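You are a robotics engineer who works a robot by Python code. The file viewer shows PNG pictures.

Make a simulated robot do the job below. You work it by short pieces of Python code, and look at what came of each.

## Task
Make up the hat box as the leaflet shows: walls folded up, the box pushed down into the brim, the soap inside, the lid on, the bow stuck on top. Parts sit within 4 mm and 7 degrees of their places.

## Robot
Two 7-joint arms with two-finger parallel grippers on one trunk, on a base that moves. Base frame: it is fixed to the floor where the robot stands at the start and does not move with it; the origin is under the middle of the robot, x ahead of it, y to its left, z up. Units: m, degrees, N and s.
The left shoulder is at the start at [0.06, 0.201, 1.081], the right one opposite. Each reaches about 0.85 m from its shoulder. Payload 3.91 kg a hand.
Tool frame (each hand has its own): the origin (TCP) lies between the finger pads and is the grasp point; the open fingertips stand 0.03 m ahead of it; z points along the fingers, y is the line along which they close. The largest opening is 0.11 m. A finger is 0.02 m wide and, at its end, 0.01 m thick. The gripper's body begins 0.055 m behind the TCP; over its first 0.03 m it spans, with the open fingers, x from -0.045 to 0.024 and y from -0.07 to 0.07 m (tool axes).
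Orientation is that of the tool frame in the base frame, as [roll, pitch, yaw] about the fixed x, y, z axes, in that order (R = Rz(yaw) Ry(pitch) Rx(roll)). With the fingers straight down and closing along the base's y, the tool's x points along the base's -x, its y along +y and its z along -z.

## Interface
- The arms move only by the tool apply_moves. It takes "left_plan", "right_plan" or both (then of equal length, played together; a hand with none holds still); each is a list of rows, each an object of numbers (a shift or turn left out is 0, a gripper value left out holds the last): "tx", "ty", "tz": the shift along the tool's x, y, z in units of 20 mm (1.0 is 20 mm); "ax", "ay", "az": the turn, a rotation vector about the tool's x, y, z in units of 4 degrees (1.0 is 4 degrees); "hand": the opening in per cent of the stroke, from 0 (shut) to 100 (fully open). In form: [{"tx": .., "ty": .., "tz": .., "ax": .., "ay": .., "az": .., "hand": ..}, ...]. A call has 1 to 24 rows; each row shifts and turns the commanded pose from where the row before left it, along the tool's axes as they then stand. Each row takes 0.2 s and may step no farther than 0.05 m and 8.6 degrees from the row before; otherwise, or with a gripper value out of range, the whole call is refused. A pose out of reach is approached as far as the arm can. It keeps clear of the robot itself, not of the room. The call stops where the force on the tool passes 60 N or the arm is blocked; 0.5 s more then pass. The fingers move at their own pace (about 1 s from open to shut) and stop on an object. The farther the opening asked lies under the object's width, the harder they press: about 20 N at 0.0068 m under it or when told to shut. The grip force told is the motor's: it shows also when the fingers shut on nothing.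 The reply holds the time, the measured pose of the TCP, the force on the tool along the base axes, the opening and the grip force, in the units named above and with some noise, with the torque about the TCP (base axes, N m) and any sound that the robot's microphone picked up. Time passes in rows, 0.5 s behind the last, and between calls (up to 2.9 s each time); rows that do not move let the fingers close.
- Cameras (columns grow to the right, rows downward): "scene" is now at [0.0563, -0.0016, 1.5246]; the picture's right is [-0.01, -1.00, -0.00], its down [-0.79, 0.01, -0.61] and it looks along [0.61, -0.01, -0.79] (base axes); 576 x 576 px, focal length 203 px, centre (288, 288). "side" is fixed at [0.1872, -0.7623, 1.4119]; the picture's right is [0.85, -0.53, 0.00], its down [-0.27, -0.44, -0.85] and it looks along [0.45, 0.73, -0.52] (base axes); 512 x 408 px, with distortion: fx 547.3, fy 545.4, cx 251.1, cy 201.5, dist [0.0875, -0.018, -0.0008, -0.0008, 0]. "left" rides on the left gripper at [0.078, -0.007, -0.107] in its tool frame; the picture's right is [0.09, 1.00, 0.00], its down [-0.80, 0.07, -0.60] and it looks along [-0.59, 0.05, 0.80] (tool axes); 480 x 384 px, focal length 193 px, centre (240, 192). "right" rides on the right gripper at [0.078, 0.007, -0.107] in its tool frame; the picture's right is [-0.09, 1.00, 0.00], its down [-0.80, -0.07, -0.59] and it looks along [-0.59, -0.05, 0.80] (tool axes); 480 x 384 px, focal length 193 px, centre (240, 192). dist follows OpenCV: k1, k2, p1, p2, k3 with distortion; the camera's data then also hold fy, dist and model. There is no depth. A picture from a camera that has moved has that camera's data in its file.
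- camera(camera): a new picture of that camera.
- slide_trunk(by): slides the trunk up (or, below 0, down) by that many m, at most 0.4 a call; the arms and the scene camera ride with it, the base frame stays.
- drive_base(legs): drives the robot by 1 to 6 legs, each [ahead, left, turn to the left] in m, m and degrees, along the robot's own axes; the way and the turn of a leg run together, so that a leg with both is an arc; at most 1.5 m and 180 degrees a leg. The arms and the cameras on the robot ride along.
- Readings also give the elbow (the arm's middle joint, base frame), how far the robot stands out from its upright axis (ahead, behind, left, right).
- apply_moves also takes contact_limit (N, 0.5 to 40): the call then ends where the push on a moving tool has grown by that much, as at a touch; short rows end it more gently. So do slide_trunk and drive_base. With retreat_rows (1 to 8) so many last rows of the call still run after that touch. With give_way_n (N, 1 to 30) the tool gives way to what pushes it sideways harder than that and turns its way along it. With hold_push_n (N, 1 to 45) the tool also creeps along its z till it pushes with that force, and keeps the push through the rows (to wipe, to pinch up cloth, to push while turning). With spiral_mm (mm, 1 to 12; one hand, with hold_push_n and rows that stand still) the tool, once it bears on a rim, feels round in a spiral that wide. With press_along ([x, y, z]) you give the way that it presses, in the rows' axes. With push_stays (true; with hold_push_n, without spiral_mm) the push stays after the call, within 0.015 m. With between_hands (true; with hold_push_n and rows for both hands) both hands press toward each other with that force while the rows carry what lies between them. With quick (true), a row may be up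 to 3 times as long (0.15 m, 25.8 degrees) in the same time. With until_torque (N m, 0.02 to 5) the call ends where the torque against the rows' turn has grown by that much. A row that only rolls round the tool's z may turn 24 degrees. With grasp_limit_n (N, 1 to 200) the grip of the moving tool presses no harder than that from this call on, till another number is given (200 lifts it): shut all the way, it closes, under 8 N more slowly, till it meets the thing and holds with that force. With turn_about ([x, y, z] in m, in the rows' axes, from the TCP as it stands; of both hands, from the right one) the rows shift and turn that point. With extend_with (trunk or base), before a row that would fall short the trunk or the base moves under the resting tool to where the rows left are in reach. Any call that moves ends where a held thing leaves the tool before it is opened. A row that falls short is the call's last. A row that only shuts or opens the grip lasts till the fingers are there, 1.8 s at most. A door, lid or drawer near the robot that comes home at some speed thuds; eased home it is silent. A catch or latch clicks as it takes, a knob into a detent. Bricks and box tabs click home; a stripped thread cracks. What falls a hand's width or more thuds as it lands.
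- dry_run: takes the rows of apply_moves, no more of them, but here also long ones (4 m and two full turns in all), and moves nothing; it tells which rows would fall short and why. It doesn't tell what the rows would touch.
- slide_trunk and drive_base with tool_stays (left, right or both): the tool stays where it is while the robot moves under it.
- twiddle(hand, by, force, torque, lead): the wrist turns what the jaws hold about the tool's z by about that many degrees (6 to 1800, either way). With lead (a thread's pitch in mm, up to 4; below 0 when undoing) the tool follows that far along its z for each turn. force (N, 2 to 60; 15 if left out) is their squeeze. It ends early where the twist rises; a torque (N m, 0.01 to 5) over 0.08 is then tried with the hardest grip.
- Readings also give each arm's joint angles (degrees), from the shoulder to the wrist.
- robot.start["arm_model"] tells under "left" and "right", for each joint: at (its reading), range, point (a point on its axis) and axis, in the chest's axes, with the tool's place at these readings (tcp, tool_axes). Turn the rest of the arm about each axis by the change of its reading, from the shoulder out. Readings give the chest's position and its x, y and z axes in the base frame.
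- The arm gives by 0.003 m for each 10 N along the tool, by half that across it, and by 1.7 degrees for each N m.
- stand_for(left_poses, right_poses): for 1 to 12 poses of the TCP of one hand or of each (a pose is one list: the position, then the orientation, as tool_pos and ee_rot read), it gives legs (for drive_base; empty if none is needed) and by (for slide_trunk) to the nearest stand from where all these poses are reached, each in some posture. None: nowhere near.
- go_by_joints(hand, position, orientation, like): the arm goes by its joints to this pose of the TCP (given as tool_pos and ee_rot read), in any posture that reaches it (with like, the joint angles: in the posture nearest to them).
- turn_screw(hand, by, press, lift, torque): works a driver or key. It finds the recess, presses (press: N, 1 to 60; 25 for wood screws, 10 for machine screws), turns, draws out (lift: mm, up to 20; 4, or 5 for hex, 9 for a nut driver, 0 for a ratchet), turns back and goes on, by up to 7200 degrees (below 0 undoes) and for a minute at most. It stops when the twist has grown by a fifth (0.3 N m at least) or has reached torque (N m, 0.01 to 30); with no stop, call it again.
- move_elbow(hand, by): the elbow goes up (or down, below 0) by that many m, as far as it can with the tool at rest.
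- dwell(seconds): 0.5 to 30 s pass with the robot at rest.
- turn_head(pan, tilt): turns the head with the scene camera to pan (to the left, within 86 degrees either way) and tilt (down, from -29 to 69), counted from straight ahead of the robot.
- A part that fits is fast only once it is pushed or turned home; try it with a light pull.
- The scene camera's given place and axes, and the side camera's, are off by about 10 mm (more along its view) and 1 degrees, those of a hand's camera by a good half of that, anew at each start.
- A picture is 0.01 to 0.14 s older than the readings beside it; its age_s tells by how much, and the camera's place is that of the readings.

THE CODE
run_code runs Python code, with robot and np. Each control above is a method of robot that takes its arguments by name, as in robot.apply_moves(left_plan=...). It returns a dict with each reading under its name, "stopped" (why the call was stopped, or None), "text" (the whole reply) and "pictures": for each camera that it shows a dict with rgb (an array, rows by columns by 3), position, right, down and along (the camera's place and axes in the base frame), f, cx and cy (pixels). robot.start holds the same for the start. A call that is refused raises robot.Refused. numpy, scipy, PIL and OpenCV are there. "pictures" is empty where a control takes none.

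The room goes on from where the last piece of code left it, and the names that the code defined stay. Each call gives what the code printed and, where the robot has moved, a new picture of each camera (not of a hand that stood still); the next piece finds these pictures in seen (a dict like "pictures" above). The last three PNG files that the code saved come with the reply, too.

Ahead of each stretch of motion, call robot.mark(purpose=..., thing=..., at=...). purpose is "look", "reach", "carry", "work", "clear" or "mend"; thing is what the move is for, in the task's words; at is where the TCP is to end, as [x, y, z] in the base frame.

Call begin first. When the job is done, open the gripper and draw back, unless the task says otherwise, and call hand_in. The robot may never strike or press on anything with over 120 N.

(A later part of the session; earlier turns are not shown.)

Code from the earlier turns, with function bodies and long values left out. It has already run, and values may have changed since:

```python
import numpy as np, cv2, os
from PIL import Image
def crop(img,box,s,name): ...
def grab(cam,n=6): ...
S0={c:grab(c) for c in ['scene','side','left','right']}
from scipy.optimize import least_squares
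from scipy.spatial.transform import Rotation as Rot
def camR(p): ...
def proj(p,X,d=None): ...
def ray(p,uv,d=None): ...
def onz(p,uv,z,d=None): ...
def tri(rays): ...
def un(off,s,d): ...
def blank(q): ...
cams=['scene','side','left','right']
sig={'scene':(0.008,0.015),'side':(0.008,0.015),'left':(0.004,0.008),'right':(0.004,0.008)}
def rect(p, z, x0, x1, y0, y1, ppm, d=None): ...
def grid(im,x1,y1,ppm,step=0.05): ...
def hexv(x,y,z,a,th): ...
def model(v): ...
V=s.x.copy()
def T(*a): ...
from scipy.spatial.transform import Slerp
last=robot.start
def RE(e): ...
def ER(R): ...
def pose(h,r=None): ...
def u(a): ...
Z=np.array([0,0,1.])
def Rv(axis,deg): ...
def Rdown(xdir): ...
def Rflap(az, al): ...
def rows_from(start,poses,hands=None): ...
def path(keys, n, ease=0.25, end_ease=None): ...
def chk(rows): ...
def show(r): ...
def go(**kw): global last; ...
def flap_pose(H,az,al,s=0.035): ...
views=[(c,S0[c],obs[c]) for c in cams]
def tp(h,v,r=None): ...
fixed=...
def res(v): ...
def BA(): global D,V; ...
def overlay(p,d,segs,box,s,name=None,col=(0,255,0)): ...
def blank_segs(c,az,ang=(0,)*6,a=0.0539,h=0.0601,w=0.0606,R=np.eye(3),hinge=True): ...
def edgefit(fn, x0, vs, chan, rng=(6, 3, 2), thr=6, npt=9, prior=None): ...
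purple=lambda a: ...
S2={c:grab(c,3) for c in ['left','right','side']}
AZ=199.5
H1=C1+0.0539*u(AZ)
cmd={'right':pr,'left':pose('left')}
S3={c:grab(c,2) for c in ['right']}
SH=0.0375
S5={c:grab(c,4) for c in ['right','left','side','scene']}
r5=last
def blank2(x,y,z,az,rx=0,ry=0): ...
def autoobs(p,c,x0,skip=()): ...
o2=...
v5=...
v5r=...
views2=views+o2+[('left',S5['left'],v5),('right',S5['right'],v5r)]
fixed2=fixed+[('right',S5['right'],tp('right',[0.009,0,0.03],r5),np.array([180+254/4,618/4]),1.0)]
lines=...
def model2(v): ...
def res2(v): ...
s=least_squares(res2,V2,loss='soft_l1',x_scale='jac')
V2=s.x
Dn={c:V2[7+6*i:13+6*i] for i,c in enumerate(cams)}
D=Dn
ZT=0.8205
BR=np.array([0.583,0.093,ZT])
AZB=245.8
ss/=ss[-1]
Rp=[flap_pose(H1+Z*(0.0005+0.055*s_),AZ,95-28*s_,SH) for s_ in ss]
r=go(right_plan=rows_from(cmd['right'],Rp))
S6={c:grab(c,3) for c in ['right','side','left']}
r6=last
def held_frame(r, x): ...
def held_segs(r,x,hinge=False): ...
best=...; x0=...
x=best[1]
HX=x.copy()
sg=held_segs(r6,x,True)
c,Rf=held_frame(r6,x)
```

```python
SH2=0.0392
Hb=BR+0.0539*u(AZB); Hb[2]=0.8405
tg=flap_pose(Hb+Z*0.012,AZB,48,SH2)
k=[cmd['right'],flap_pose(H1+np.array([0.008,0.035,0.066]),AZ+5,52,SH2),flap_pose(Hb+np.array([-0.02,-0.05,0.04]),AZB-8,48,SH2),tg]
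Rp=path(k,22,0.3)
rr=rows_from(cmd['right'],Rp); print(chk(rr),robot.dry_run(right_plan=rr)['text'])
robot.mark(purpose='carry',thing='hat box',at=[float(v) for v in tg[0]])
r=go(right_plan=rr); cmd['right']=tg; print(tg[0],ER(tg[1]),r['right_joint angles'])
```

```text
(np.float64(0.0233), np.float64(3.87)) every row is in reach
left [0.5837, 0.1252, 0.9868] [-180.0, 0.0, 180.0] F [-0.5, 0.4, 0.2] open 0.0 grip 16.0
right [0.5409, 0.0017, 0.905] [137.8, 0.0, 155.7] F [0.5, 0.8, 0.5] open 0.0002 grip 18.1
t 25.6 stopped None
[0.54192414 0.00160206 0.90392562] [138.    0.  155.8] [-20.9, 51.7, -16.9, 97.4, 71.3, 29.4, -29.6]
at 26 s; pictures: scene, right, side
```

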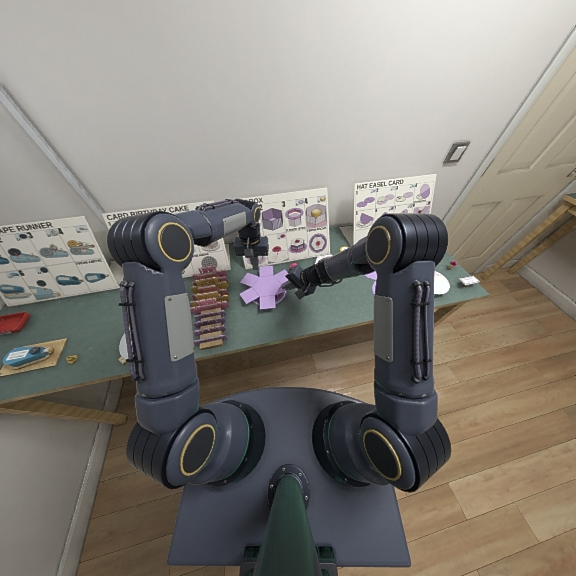

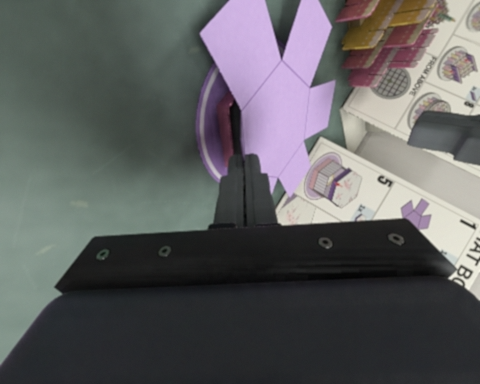

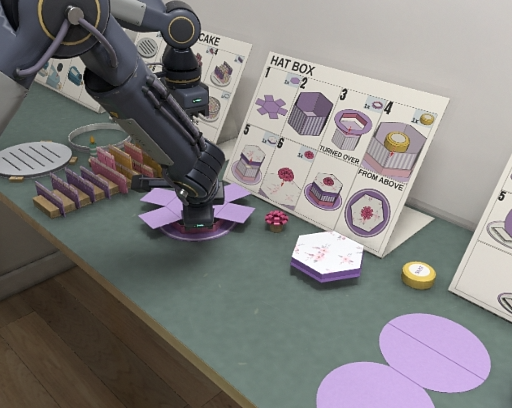

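```python
S7={c:grab(c,3) for c in ['right','side','left']}; r7=last
def circ(c,rad,n=36,skip=()): 
    return [(c+rad*u(360*i/n),c+rad*u(360*(i+1)/n)) for i in range(n) if i not in skip]
def hexsegs(x,y,z,a,az):
    H=hexv(x,y,z,a,np.radians(az+30)); return [(H[i],H[(i+1)%6]) for i in range(6)]
# brim's white ring radius from the earlier free view
for uv in [(690,54),(262,490),(1140,530),(730,970),(690,82),(690,120)]:
    X=onz(S5['left'],np.array((120,35))+np.array(uv)/7,ZT+0.0006,D['left']); print(np.round(X,4),round(np.linalg.norm((X-BR)[:2]),4))
def free_segs(x,hinge=False,ang=(48,0,0,0,0,0)):
    Rf=Rot.from_euler('xyz',[x[4],x[5],x[3]],degrees=True).as_matrix()
    S=blank_segs(np.array(x[:3]),0,ang,R=Rf,hinge=hinge); return S[(4 if hinge else 3):]
c,Rf=held_frame(r7,HX); e=ER(Rf); x0=np.r_[c,e[2]%360,e[0],e[1]]; print('pred',np.round(x0,4))
lil=lambda a:a.mean(2)+0.7*purple(a)
for cs in (['left'],['right'],['side'],['left','right','side']):
    x,n,e=edgefit(free_segs,x0,[(S7[c],D[c]) for c in cs],lil,rng=(5,3,2),prior=lambda x:np.r_[(x[2]-x0[2])/0.003]); print(cs,np.round(x,4),n,round(e,3))
sg=free_segs(x,True)
im=overlay(S7['left'],D['left'],sg+hexsegs(BR[0],BR[1],0.8405,0.059,AZB)+circ(BR+Z*0.0006,0.0835),(100,0,330,215),5.5,'a.png')
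crop(S7['left']['rgb'],(100,0,330,215),5.5,'b.png');
```

```text
[0.4985 0.0879 0.8211] 0.0847
[0.5697 0.0093 0.8211] 0.0847
[0.563  0.1742 0.8211] 0.0836
[0.666  0.1001 0.8211] 0.0833
[0.502  0.088  0.8211] 0.0811
[0.507  0.0881 0.8211] 0.0762
pred [5.837000e-01 9.300000e-02 8.549000e-01 2.455592e+02 1.601000e-01
 1.557800e+00]
['left'] [ 5.82700e-01  9.33000e-02  8.52000e-01  2.45773e+02 -1.20000e-03
 -1.21480e+00] 86 0.013
['right'] [ 5.812000e-01  9.440000e-02  8.503000e-01  2.449459e+02  5.591000e-01
 -7.990000e-01] 84 0.15
['side'] [ 5.814000e-01  8.820000e-02  8.546000e-01  2.453747e+02  3.572000e-01
 -1.918600e+00] 48 0.143
['left', 'right', 'side'] [ 5.827000e-01  9.340000e-02  8.513000e-01  2.457941e+02  4.020000e-02
 -1.343000e+00] 218 0.262
at 26 s; pictures: a.png, b.png
```

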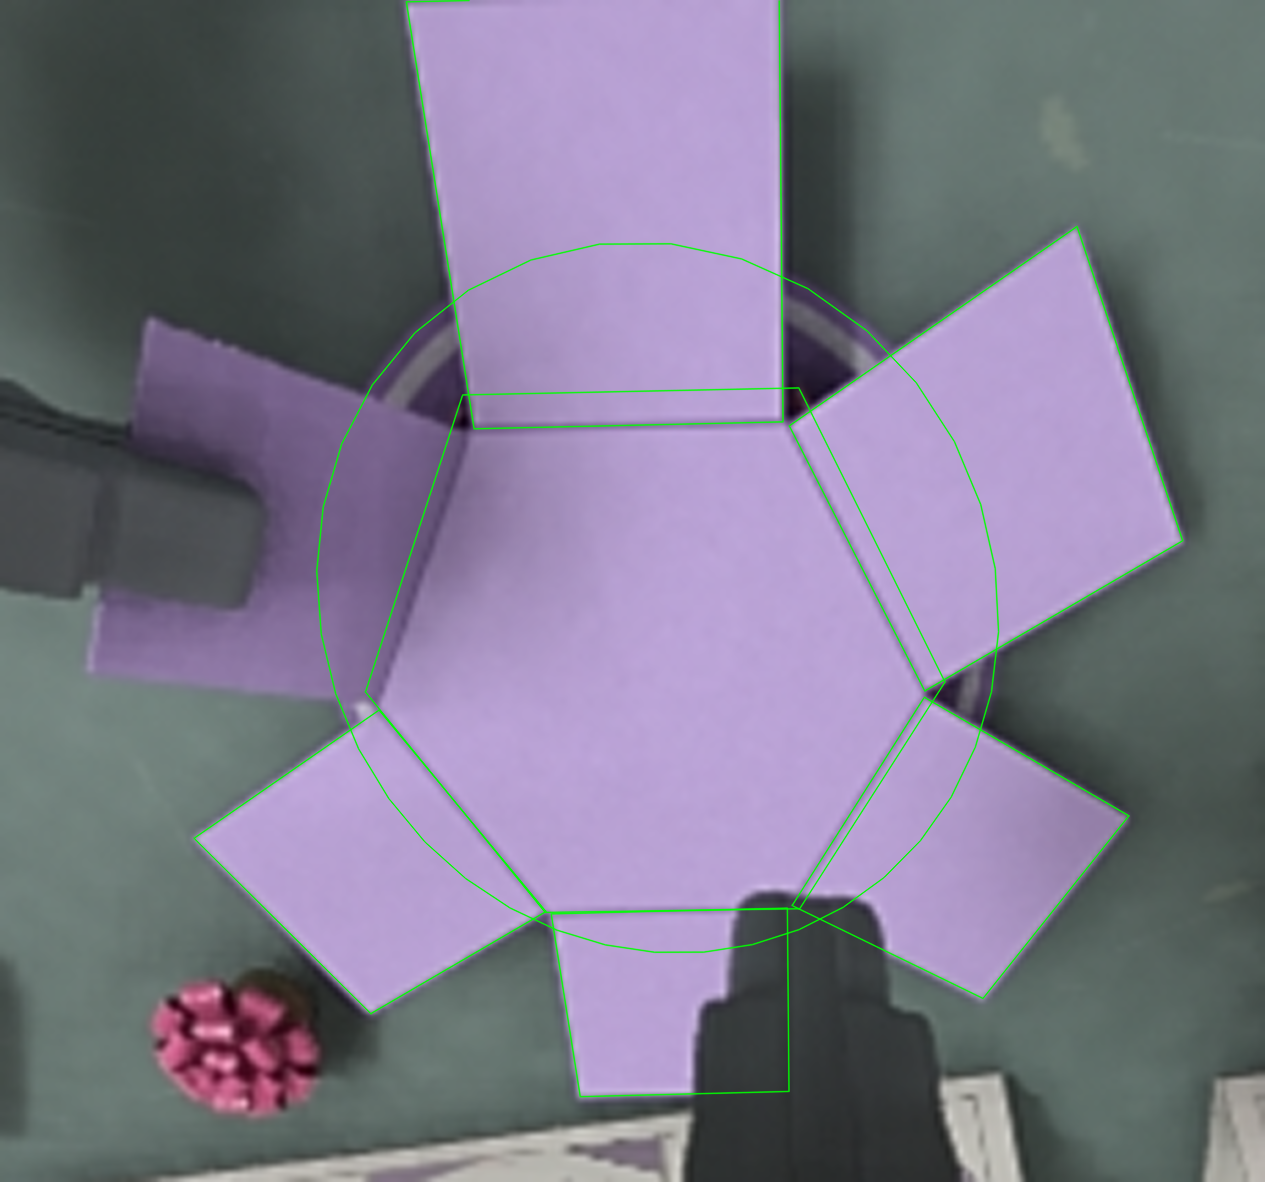

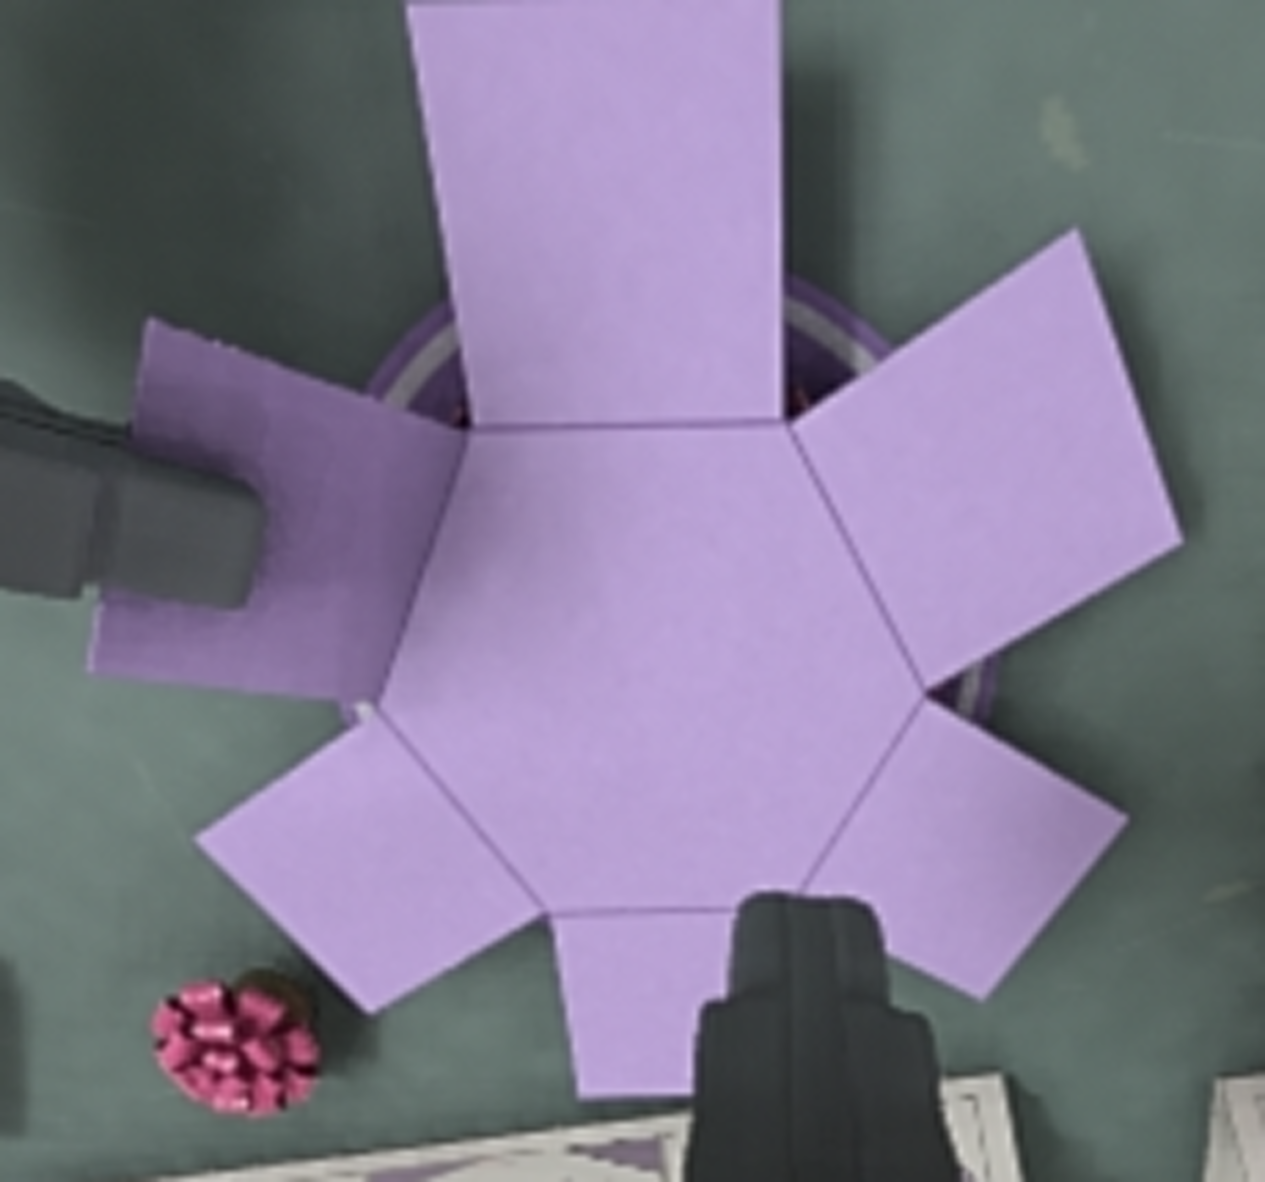

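```python
tg2=(cmd['right'][0]+np.array([-0.0002,-0.0005,-0.0125]),cmd['right'][1])
for xd in (180,195,210):
    Lt=(np.array([0.5826,0.0928,0.8410+0.03+0.002]),Rdown(xd))
    n=10
    Lp=path([cmd['left'],(Lt[0]+np.array([0,0.004,0.05]),Lt[1]),Lt],n)
    Rp=path([cmd['right'],tg2],5)+[tg2]*5
    print(xd,robot.dry_run(left_plan=rows_from(cmd['left'],Lp),right_plan=rows_from(cmd['right'],Rp))['text'])
```

```text
180 every row is in reach
195 every row is in reach
210 every row is in reach
at 26 s; pictures: scene, side
```

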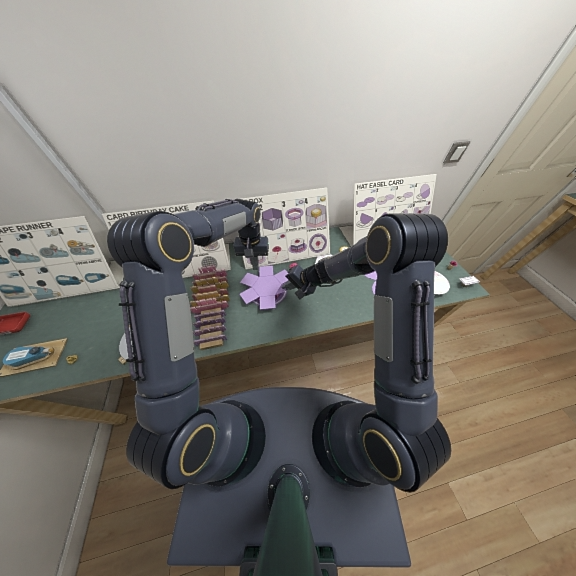

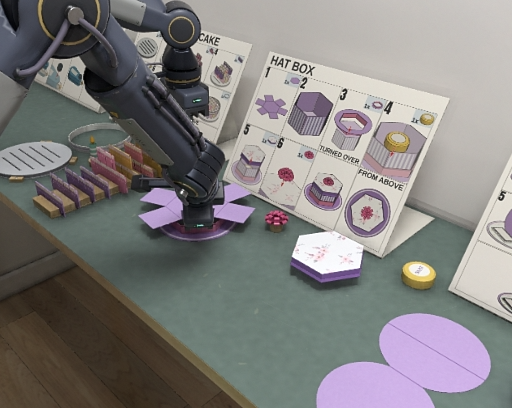

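```python
Lt=(np.array([0.5826,0.0930,0.8410+0.03+0.002]),Rdown(188))
n=12
Lp=path([cmd['left'],(Lt[0]+np.array([0,0.005,0.045]),Lt[1]),Lt],n,0.25,0.45)
Rp=path([cmd['right'],tg2],6)+[tg2]*6
robot.mark(purpose='carry',thing='hat box',at=[float(v) for v in tg2[0]])
r=go(left_plan=rows_from(cmd['left'],Lp,[34]*n),right_plan=rows_from(cmd['right'],Rp)); cmd['left']=Lt; cmd['right']=tg2
S8={c:grab(c,2) for c in ['left']}
x,n_,e=edgefit(free_segs,[0.5826,0.0928,0.841,245.8,0,0],[(S8['left'],D['left'])],lil,rng=(6,3,2)); print(np.round(x,4),n_,e)
overlay(S8['left'],D['left'],hexsegs(BR[0],BR[1],0.8405,0.059,AZB)+circ(BR+Z*0.0006,0.084),(60,0,420,240),3.5,'a.png');
```

```text
left [0.5796, 0.0922, 0.8712] [179.7, -0.2, -172.1] F [-0.4, -0.2, 2.7] open 0.0371 grip 0.6
right [0.5414, 0.0, 0.8927] [137.7, 0.1, 155.7] F [1.6, -0.4, 1.9] open 0.0002 grip 18.7
t 28.2 stopped None
[ 5.813000e-01  9.250000e-02  8.466000e-01  2.455958e+02 -5.038000e-01
 -7.685000e-01] 53 0.3000100466593119
at 28 s; pictures: scene, right, left, side, a.png
```

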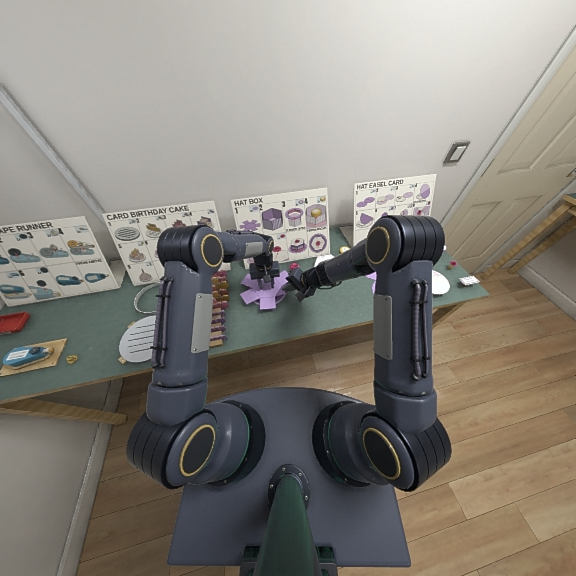

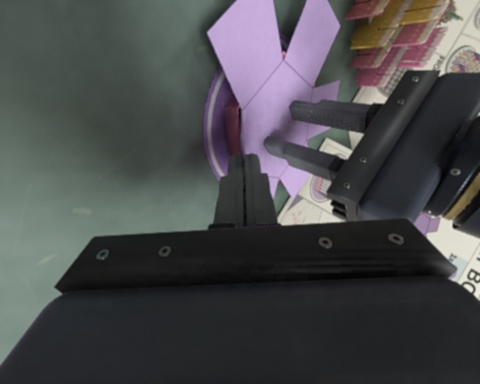

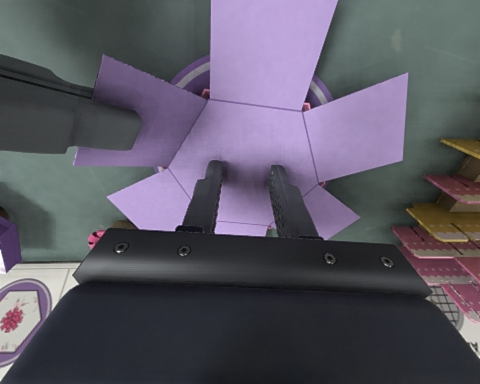

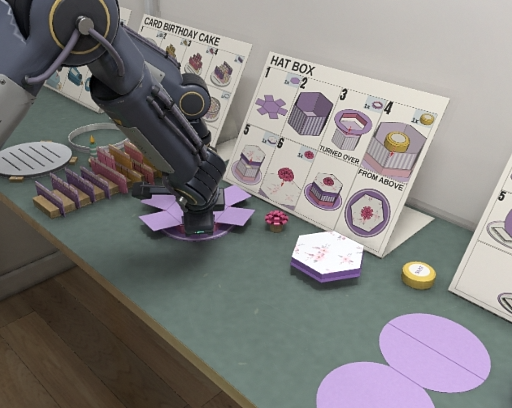

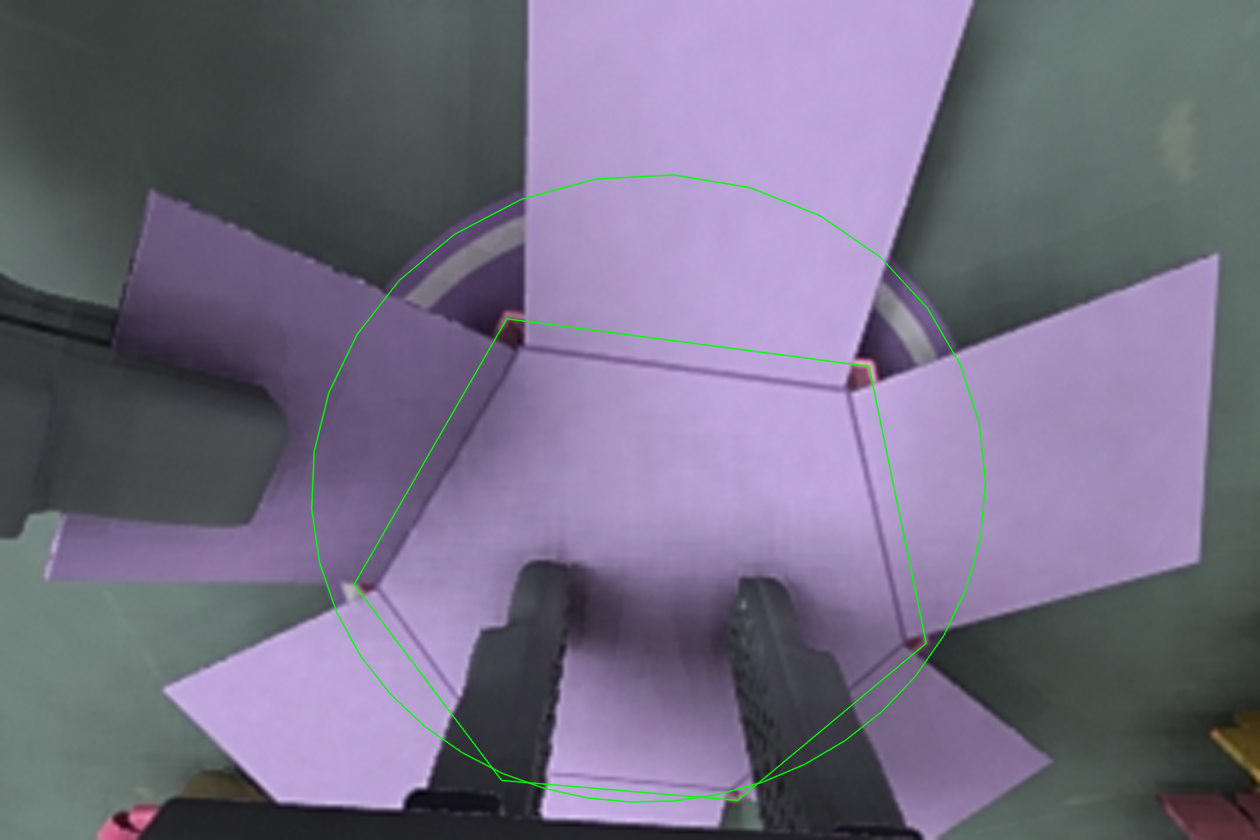

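```python
def Rtilt(xdir,t): # fingers down, leaning so that the wrist lies toward xdir
    R=Rdown(xdir); return Rv(np.cross(Z,u(xdir)),t)@R
p,R=cmd['right']
Rs=Rtilt(193.2,10)
Rh=(np.array([0.635,-0.28,0.975]),Rs)
k=[(p,R),(p-R[:,2]*0.04,R),(p-R[:,2]*0.06+np.array([0,-0.04,0.02]),Slerp([0,1],Rot.from_matrix([R,Rs]))(0.15).as_matrix()),Rh]
Rp=[(p,R)]*4+path(k,20,0.3,0.25)
rr=rows_from(cmd['right'],Rp,[10,18,22,22]+[22]*8+[76]*12); print(chk(rr),robot.dry_run(right_plan=rr)['text'])
robot.mark(purpose='clear',thing='hat box',at=[float(v) for v in Rh[0]])
r=go(right_plan=rr); cmd['right']=Rh; print(r['right_joint angles'])
```

```text
(np.float64(0.0253), np.float64(4.39)) every row is in reach
left [0.5797, 0.0921, 0.8713] [179.8, -0.2, -172.1] F [0.0, 0.2, 2.8] open 0.0371 grip 0.1
right [0.6363, -0.2802, 0.9769] [-179.8, 10.3, -166.9] F [-0.1, 0.2, 0.0] open 0.0841 grip 0.1
t 33.9 stopped None
[-16.3, 53.5, -44.4, 63.8, 21.9, 59.2, -33.8]
at 34 s; pictures: scene, right, side
```

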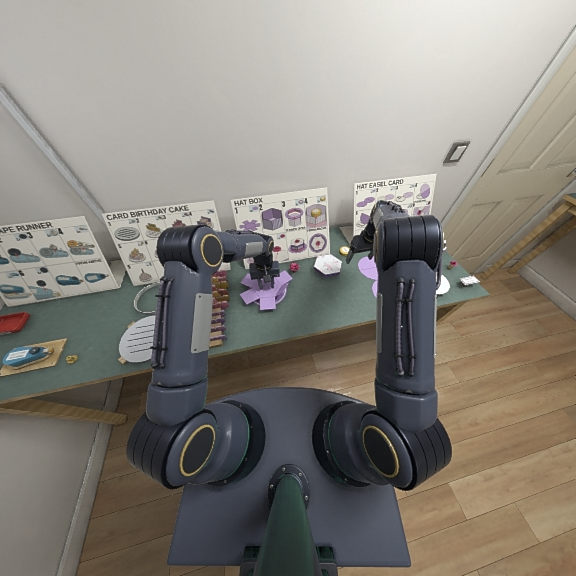

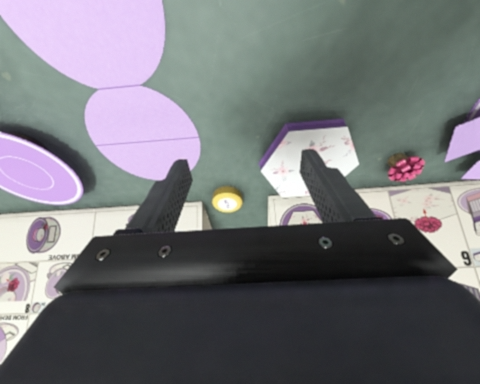

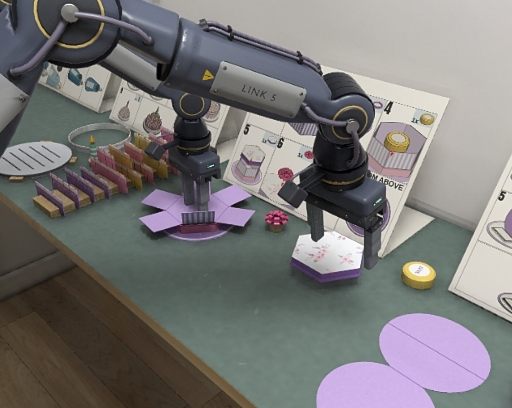

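```python
S9={c:grab(c,2) for c in ['right','left']}; r9=last
robot.mark(purpose='work',thing='hat box',at=[0.581,0.093,0.851])
r=go(left_plan=[dict(tz=0.06)]*9,contact_limit=35); print(r['text'])
```

```text
left [0.5812, 0.0927, 0.8679] [179.8, -0.1, -172.2] F [-3.3, 1.7, 13.3] open 0.0371 grip 0.1
right [0.6354, -0.2806, 0.9755] [-179.8, 10.3, -166.9] F [-0.1, 0.3, 0.5] open 0.0841 grip 0.1
t 36.0 stopped None
t: 36.0
left_tool_pos: [0.5812, 0.0927, 0.8679]
left_ee_rot: [179.8, -0.1, -172.2]
left_wrist_force: [-3.3, 1.7, 13.3]
left_wrist_torque: [-0.03, 0.0, -0.02]
left_opening: 0.0371
left_grasp_force: 0.1
left_joint angles: [-15.2, 61.6, -7.8, 70.4, -16.0, 53.4, 29.1]
left_elbow: [0.3472, 0.182, 1.2595]
right_tool_pos: [0.6354, -0.2806, 0.9755]
right_ee_rot: [-179.8, 10.3, -166.9]
right_wrist_force: [-0.1, 0.3, 0.5]
right_wrist_torque: [0.03, -0.02, 0.03]
right_opening: 0.0841
right_grasp_force: 0.1
right_joint angles: [-16.2, 53.6, -44.3, 63.7, 21.9, 59.2, -33.8]
right_elbow: [0.3209, -0.2009, 1.2956]
left joints allow a turn about the tool's z of: [220.0, -180.0]
trunk travel left (down, up): [-0.525, 0.065]
robot x, y, heading: [0.0013, -0.001, -0.3]
stands out: [0.671, 0.287, 0.288, 0.344]
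chest position: [0.0027, -0.0003, 1.0815]
chest axes: [[1.0, 0.0001, -0.0018], [-0.0001, 1.0, 0.0002], [0.0018, -0.0002, 1.0]]
head pan, tilt: [-0.5, 52.2]
at 36 s; pictures: scene, left, side
```

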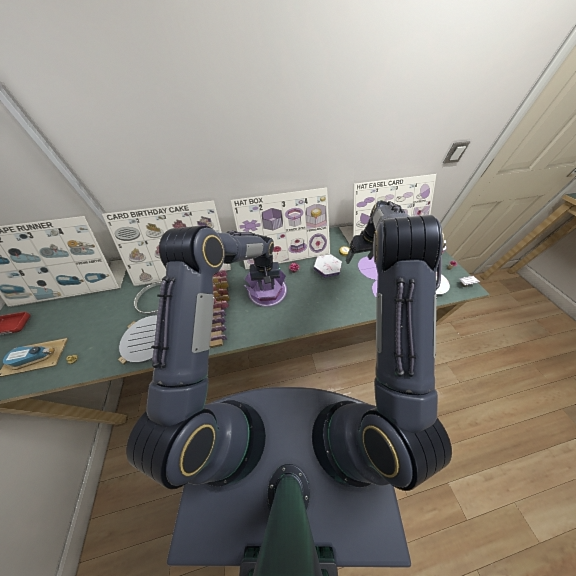

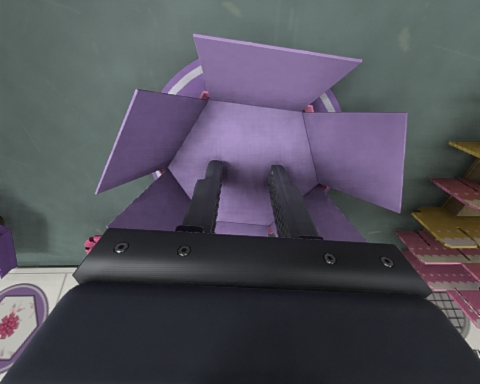

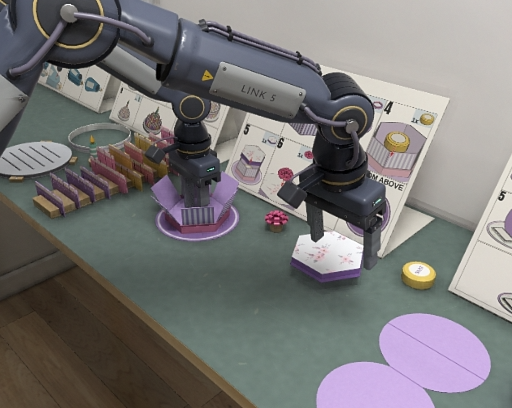

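```python
r=go(left_plan=[dict(tz=0.07)]*12,contact_limit=25); print(r['text'])
```

```text
left [0.5823, 0.0927, 0.8497] [179.9, -0.1, -172.1] F [-4.0, 2.5, 19.8] open 0.0369 grip 0.2
right [0.6353, -0.2806, 0.9755] [-179.8, 10.3, -166.9] F [-0.4, -0.5, -0.5] open 0.0841 grip 0.0
t 41.2 stopped None
t: 41.2
left_tool_pos: [0.5823, 0.0927, 0.8497]
left_ee_rot: [179.9, -0.1, -172.1]
left_wrist_force: [-4.0, 2.5, 19.8]
left_wrist_torque: [0.02, 0.09, -0.03]
left_opening: 0.0369
left_grasp_force: 0.2
left_joint angles: [-14.6, 63.4, -8.0, 70.0, -16.1, 51.9, 29.2]
left_elbow: [0.3502, 0.1835, 1.2489]
right_tool_pos: [0.6353, -0.2806, 0.9755]
right_ee_rot: [-179.8, 10.3, -166.9]
right_wrist_force: [-0.4, -0.5, -0.5]
right_wrist_torque: [0.01, 0.01, 0.02]
right_opening: 0.0841
right_grasp_force: 0.0
right_joint angles: [-16.2, 53.6, -44.3, 63.7, 21.9, 59.2, -33.8]
right_elbow: [0.3209, -0.2009, 1.2956]
left joints allow a turn about the tool's z of: [220.0, -180.0]
trunk travel left (down, up): [-0.525, 0.065]
robot x, y, heading: [0.0013, -0.001, -0.3]
stands out: [0.671, 0.287, 0.288, 0.344]
chest position: [0.0024, -0.0004, 1.0817]
chest axes: [[1.0, 0.0002, -0.0014], [-0.0002, 1.0, 0.0003], [0.0014, -0.0003, 1.0]]
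head pan, tilt: [-0.5, 52.2]
at 41 s; pictures: scene, left, side
```

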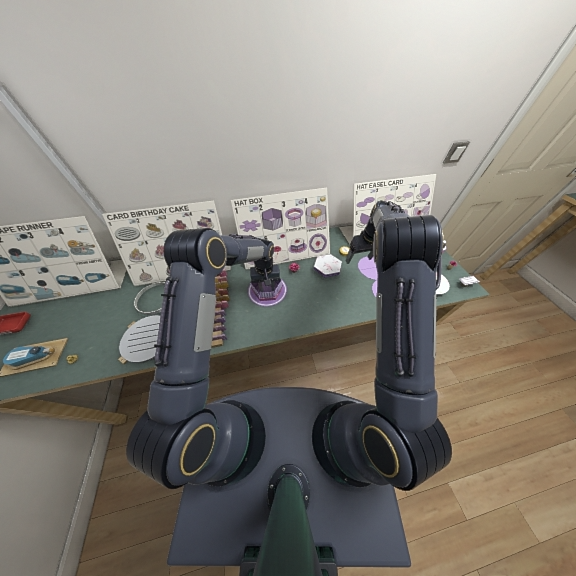

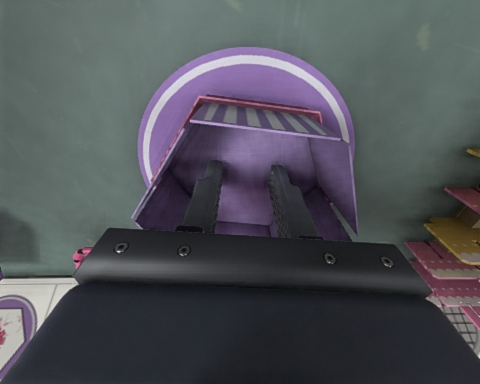

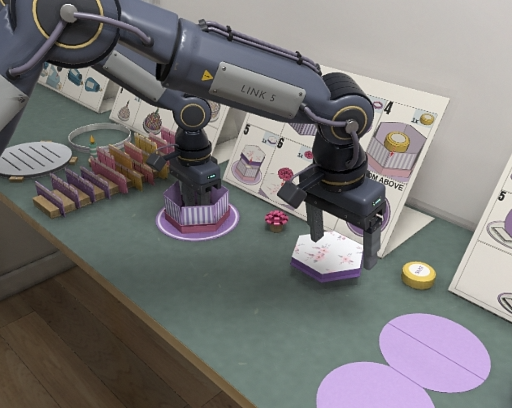

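```python
S10={c:grab(c,2) for c in ['left']}; r10=last
p,R=pose('left'); c0=(np.array([0.5826,0.093,0.8455]),Rdown(188))
Lw=(np.array([0.475,0.275,1.01]),Rdown(170))
k=[c0,(np.array([0.5826,0.093,0.92]),Rdown(188)),(np.array([0.57,0.115,0.975]),Rdown(186)),Lw]
Lp=path(k,20,0.3,0.25)
rl=rows_from(c0,Lp,[None]*8+[62]*12); print(chk(rl),robot.dry_run(left_plan=rl)['text'])
robot.mark(purpose='clear',thing='hat box',at=[float(v) for v in Lw[0]])
r=go(left_plan=rl); cmd['left']=Lw
SO=np.array([0.816,-0.278,0.8415])
print(robot.stand_for(right_poses=[list(map(float,np.r_[SO[0]-0.005,SO[1],0.855,ER(Rs)])),[0.583,0.093,0.855]+list(map(float,ER(Rtilt(215,10))))],left_poses=[[0.694,-0.025,0.87,180,0,180],[0.718,-0.115,0.88,180,0,180]])['text'])
```

```text
(np.float64(0.0256), np.float64(1.89)) every row is in reach
left [0.4747, 0.274, 1.0078] [-179.8, 0.0, 170.1] F [0.2, 0.9, 0.6] open 0.068 grip 0.1
right [0.6358, -0.2802, 0.9755] [-179.8, 10.3, -166.9] F [0.2, -0.4, 0.7] open 0.0841 grip 0.0
t 45.5 stopped None
legs: [[0.3, -0.075, 0.0]]
by: -0.3
at 46 s; pictures: scene, left, side
```

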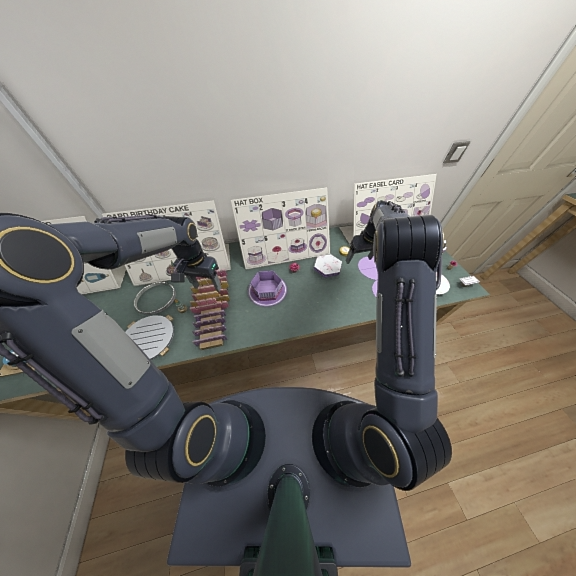

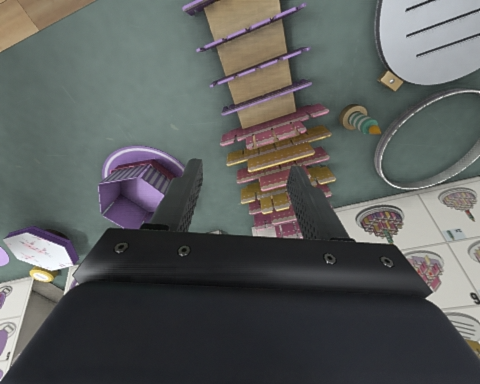

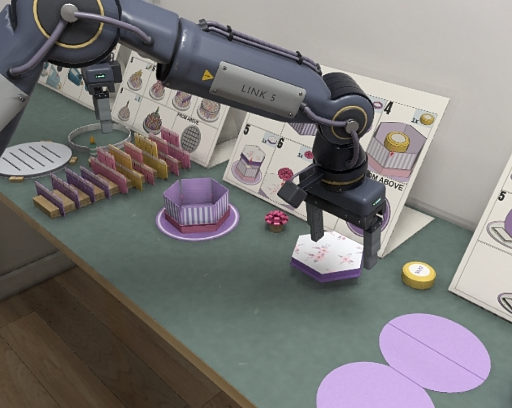

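```python
S11={c:grab(c,4) for c in ['left','side','right']}; r11=last
def box_segs(x,y,az,lean=(0,)*6,z=ZT+0.0005):
    return blank_segs(np.array([x,y,z]),az,[90-l for l in lean],hinge=False)
sg=box_segs(0.5828,0.0928,245.8)
a=overlay(S11['side'],D['side'],sg,(150,165,250,250),10); b=crop(S11['side']['rgb'],(150,165,250,250),10,'a.png'); Image.fromarray(np.hstack([a,b])).save('a.png')
a=overlay(S11['left'],D['left'],sg,(85,135,195,235),8); b=crop(S11['left']['rgb'],(85,135,195,235),8,'b.png'); Image.fromarray(np.hstack([a,b])).save('b.png')
crop(S11['right']['rgb'],(190,110,440,230),6,'c.png')
for dx in (0.10,0.125):
    sh=np.array([dx,0,0]); 
    pp=[(np.array([0.812,-0.278,0.93])-sh,Rs),(np.array([0.811,-0.278,0.855])-sh,Rs),(np.array([0.7,-0.177,0.95])-sh,Rdown(193)),(np.array([0.7,-0.177,0.88])-sh,Rdown(193)),(np.array([0.583,0.093,0.95])-sh,Rtilt(230,10)),(np.array([0.583,0.093,0.855])-sh,Rtilt(230,10))]
    print(dx,robot.dry_run(right_plan=rows_from(cmd['right'],pp))['text'])
```

```text
0.1 every row is in reach
0.125 every row is in reach
at 46 s; pictures: scene, side, a.png, b.png, c.png
```

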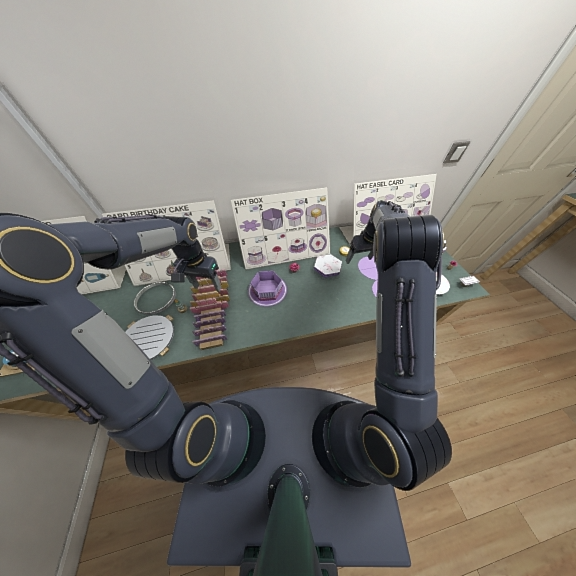

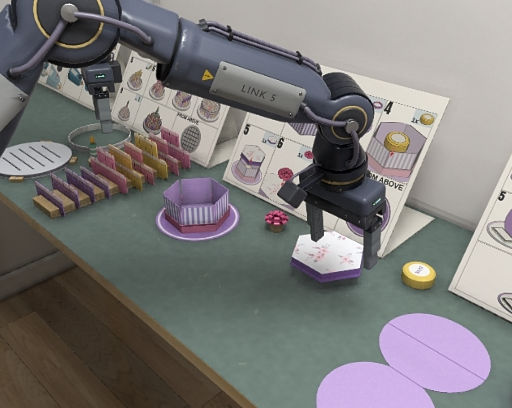

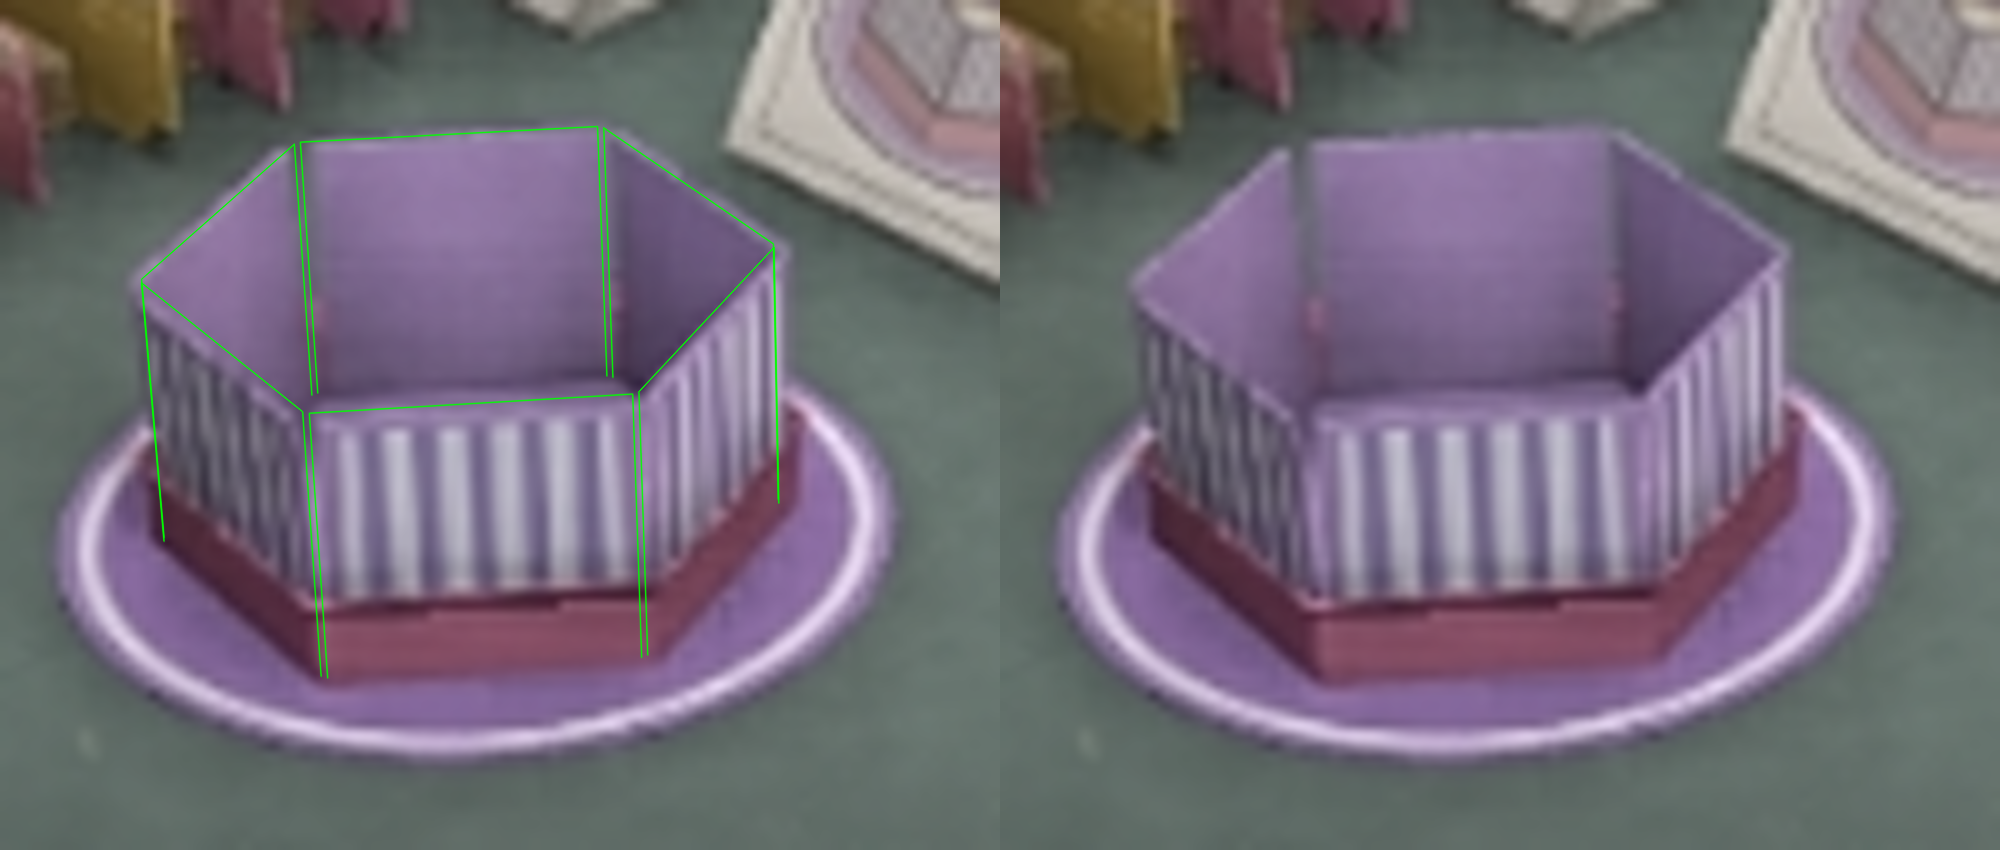

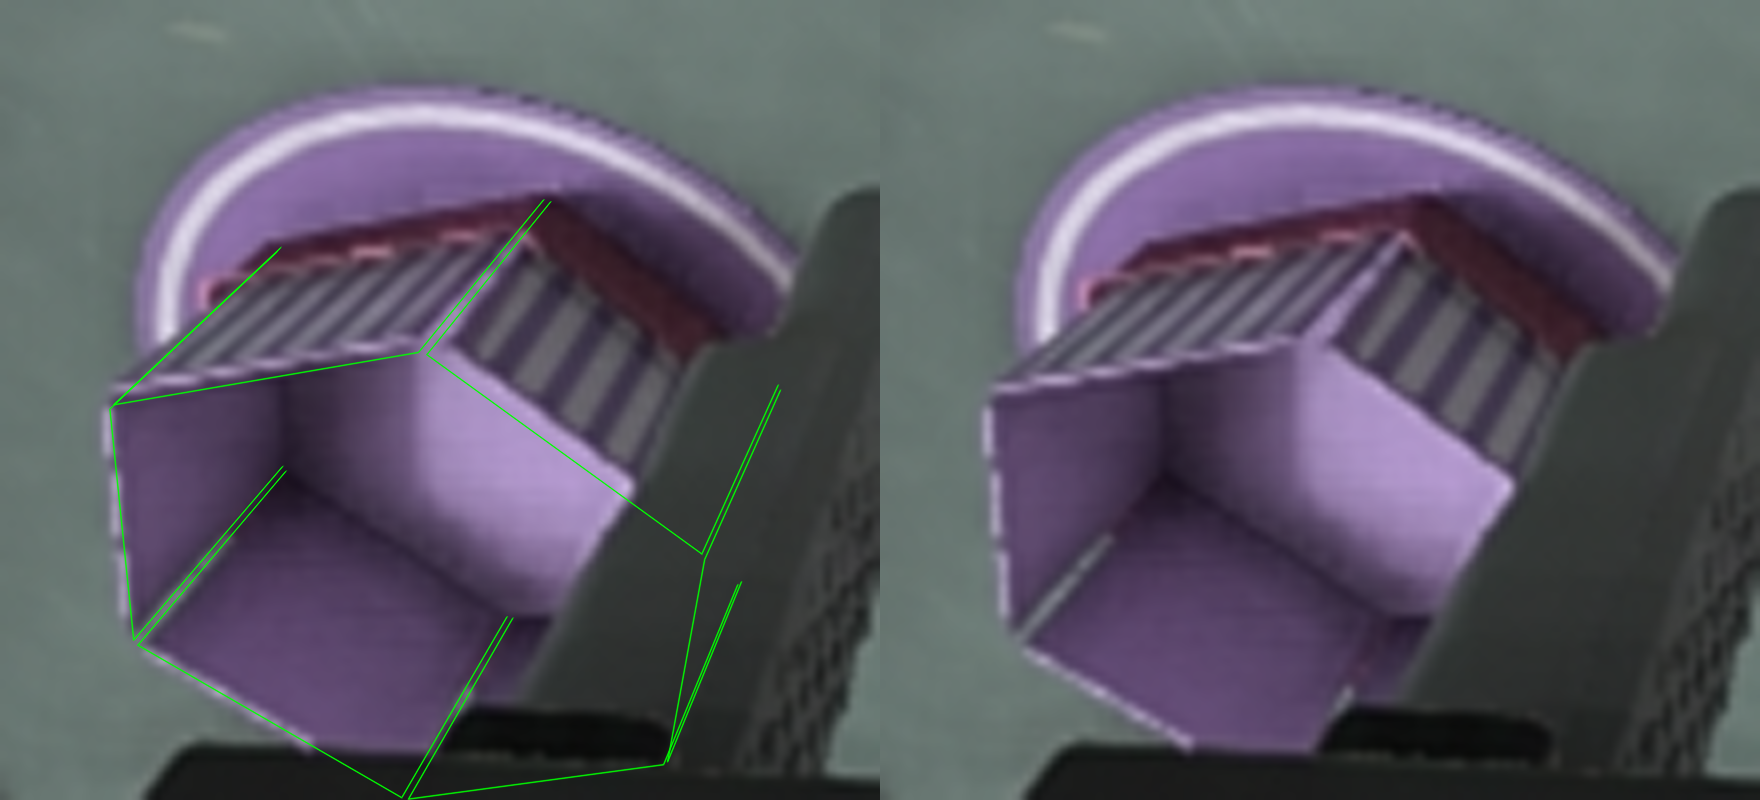

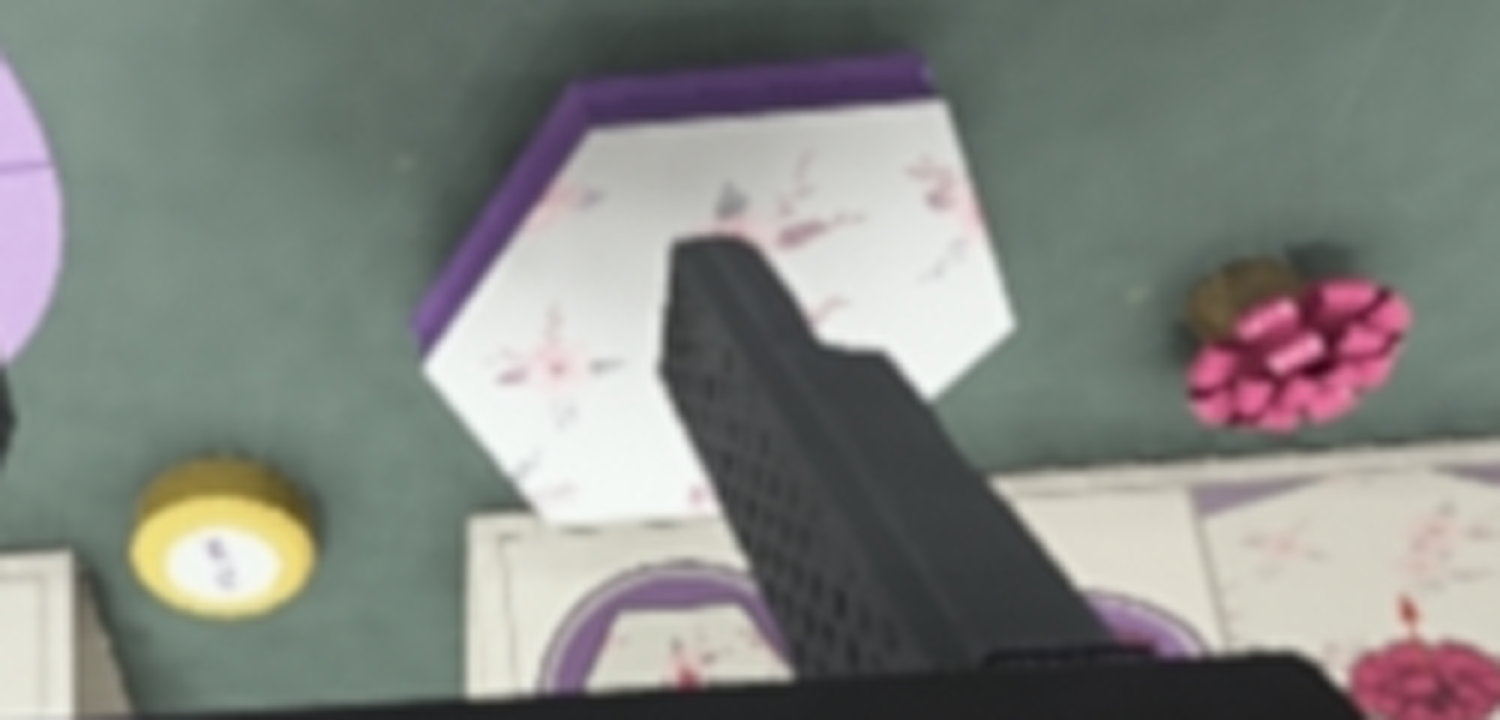

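```python
def T2(*a): return tri([ray(p,np.array(off)+np.array(uv)/sc,D[c]) for c,p,off,sc,uv in a])
X,e=T2(('side',S0['side'],(280,220),9,(1255,450)),('right',S11['right'],(190,110),6,(222,563)),('left',S5['left'],(0,0),5,(96,1157))); print('soap top',X,e)
SO=X.copy()
print('soap dia',np.linalg.norm(onz(S11['right'],(190+131/6,110+550/6),0.839,D['right'])-onz(S11['right'],(190+317/6,110+550/6),0.839,D['right'])))
for uv in [(590,129),(945,99),(1016,326),(423,368),(548,523)]: 
    X=onz(S11['right'],np.array((190,110))+np.array(uv)/6,0.860,D['right']); print('lid',np.round(X,4),round(np.linalg.norm(X[:2]-[0.7003,-0.1775])*np.cos(np.pi/6),4))
robot.mark(purpose='reach',thing='soap',at=[0.74,-0.28,0.975])
r=robot.drive_base(legs=[[0.105,0,0]]); last=r; print(r['text'])
```

```text
soap top [ 0.81282594 -0.28004302  0.84224544] [0.00154583840958492, 0.0011770137189169008, 0.000488676899106784]
soap dia 0.05493621526742912
lid [ 0.6515 -0.2236  0.86  ] 0.0581
lid [ 0.6365 -0.1596  0.86  ] 0.0574
lid [ 0.6848 -0.1144  0.86  ] 0.0563
lid [ 0.7144 -0.2421  0.86  ] 0.0573
lid [ 0.7622 -0.198   0.86  ] 0.0565
t: 47.1
left_tool_pos: [0.58, 0.2751, 1.0074]
left_ee_rot: [-179.8, -0.1, 170.2]
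left_wrist_force: [-0.2, 0.0, -0.5]
left_wrist_torque: [-0.02, 0.0, -0.01]
left_opening: 0.068
left_grasp_force: 0.1
left_joint angles: [-2.3, 25.0, -7.3, 95.1, -19.5, 59.9, -4.4]
left_elbow: [0.3098, 0.2998, 1.3676]
right_tool_pos: [0.7429, -0.279, 0.9744]
right_ee_rot: [-179.9, 10.2, -166.7]
right_wrist_force: [-0.3, -0.4, 0.0]
right_wrist_torque: [-0.03, -0.02, -0.03]
right_opening: 0.0841
right_grasp_force: 0.1
right_joint angles: [-16.2, 53.6, -44.3, 63.6, 21.9, 59.2, -33.8]
right_elbow: [0.4261, -0.2011, 1.2957]
trunk travel left (down, up): [-0.525, 0.065]
robot x, y, heading: [0.1032, -0.0002, 0.1]
stands out: [0.672, 0.287, 0.363, 0.344]
chest position: [0.1095, -0.0003, 1.0814]
chest axes: [[1.0, 0.0011, -0.0028], [-0.0011, 1.0, -0.0002], [0.0028, 0.0002, 1.0]]
head pan, tilt: [-0.5, 52.2]
at 47 s; pictures: scene, right, left, side
```

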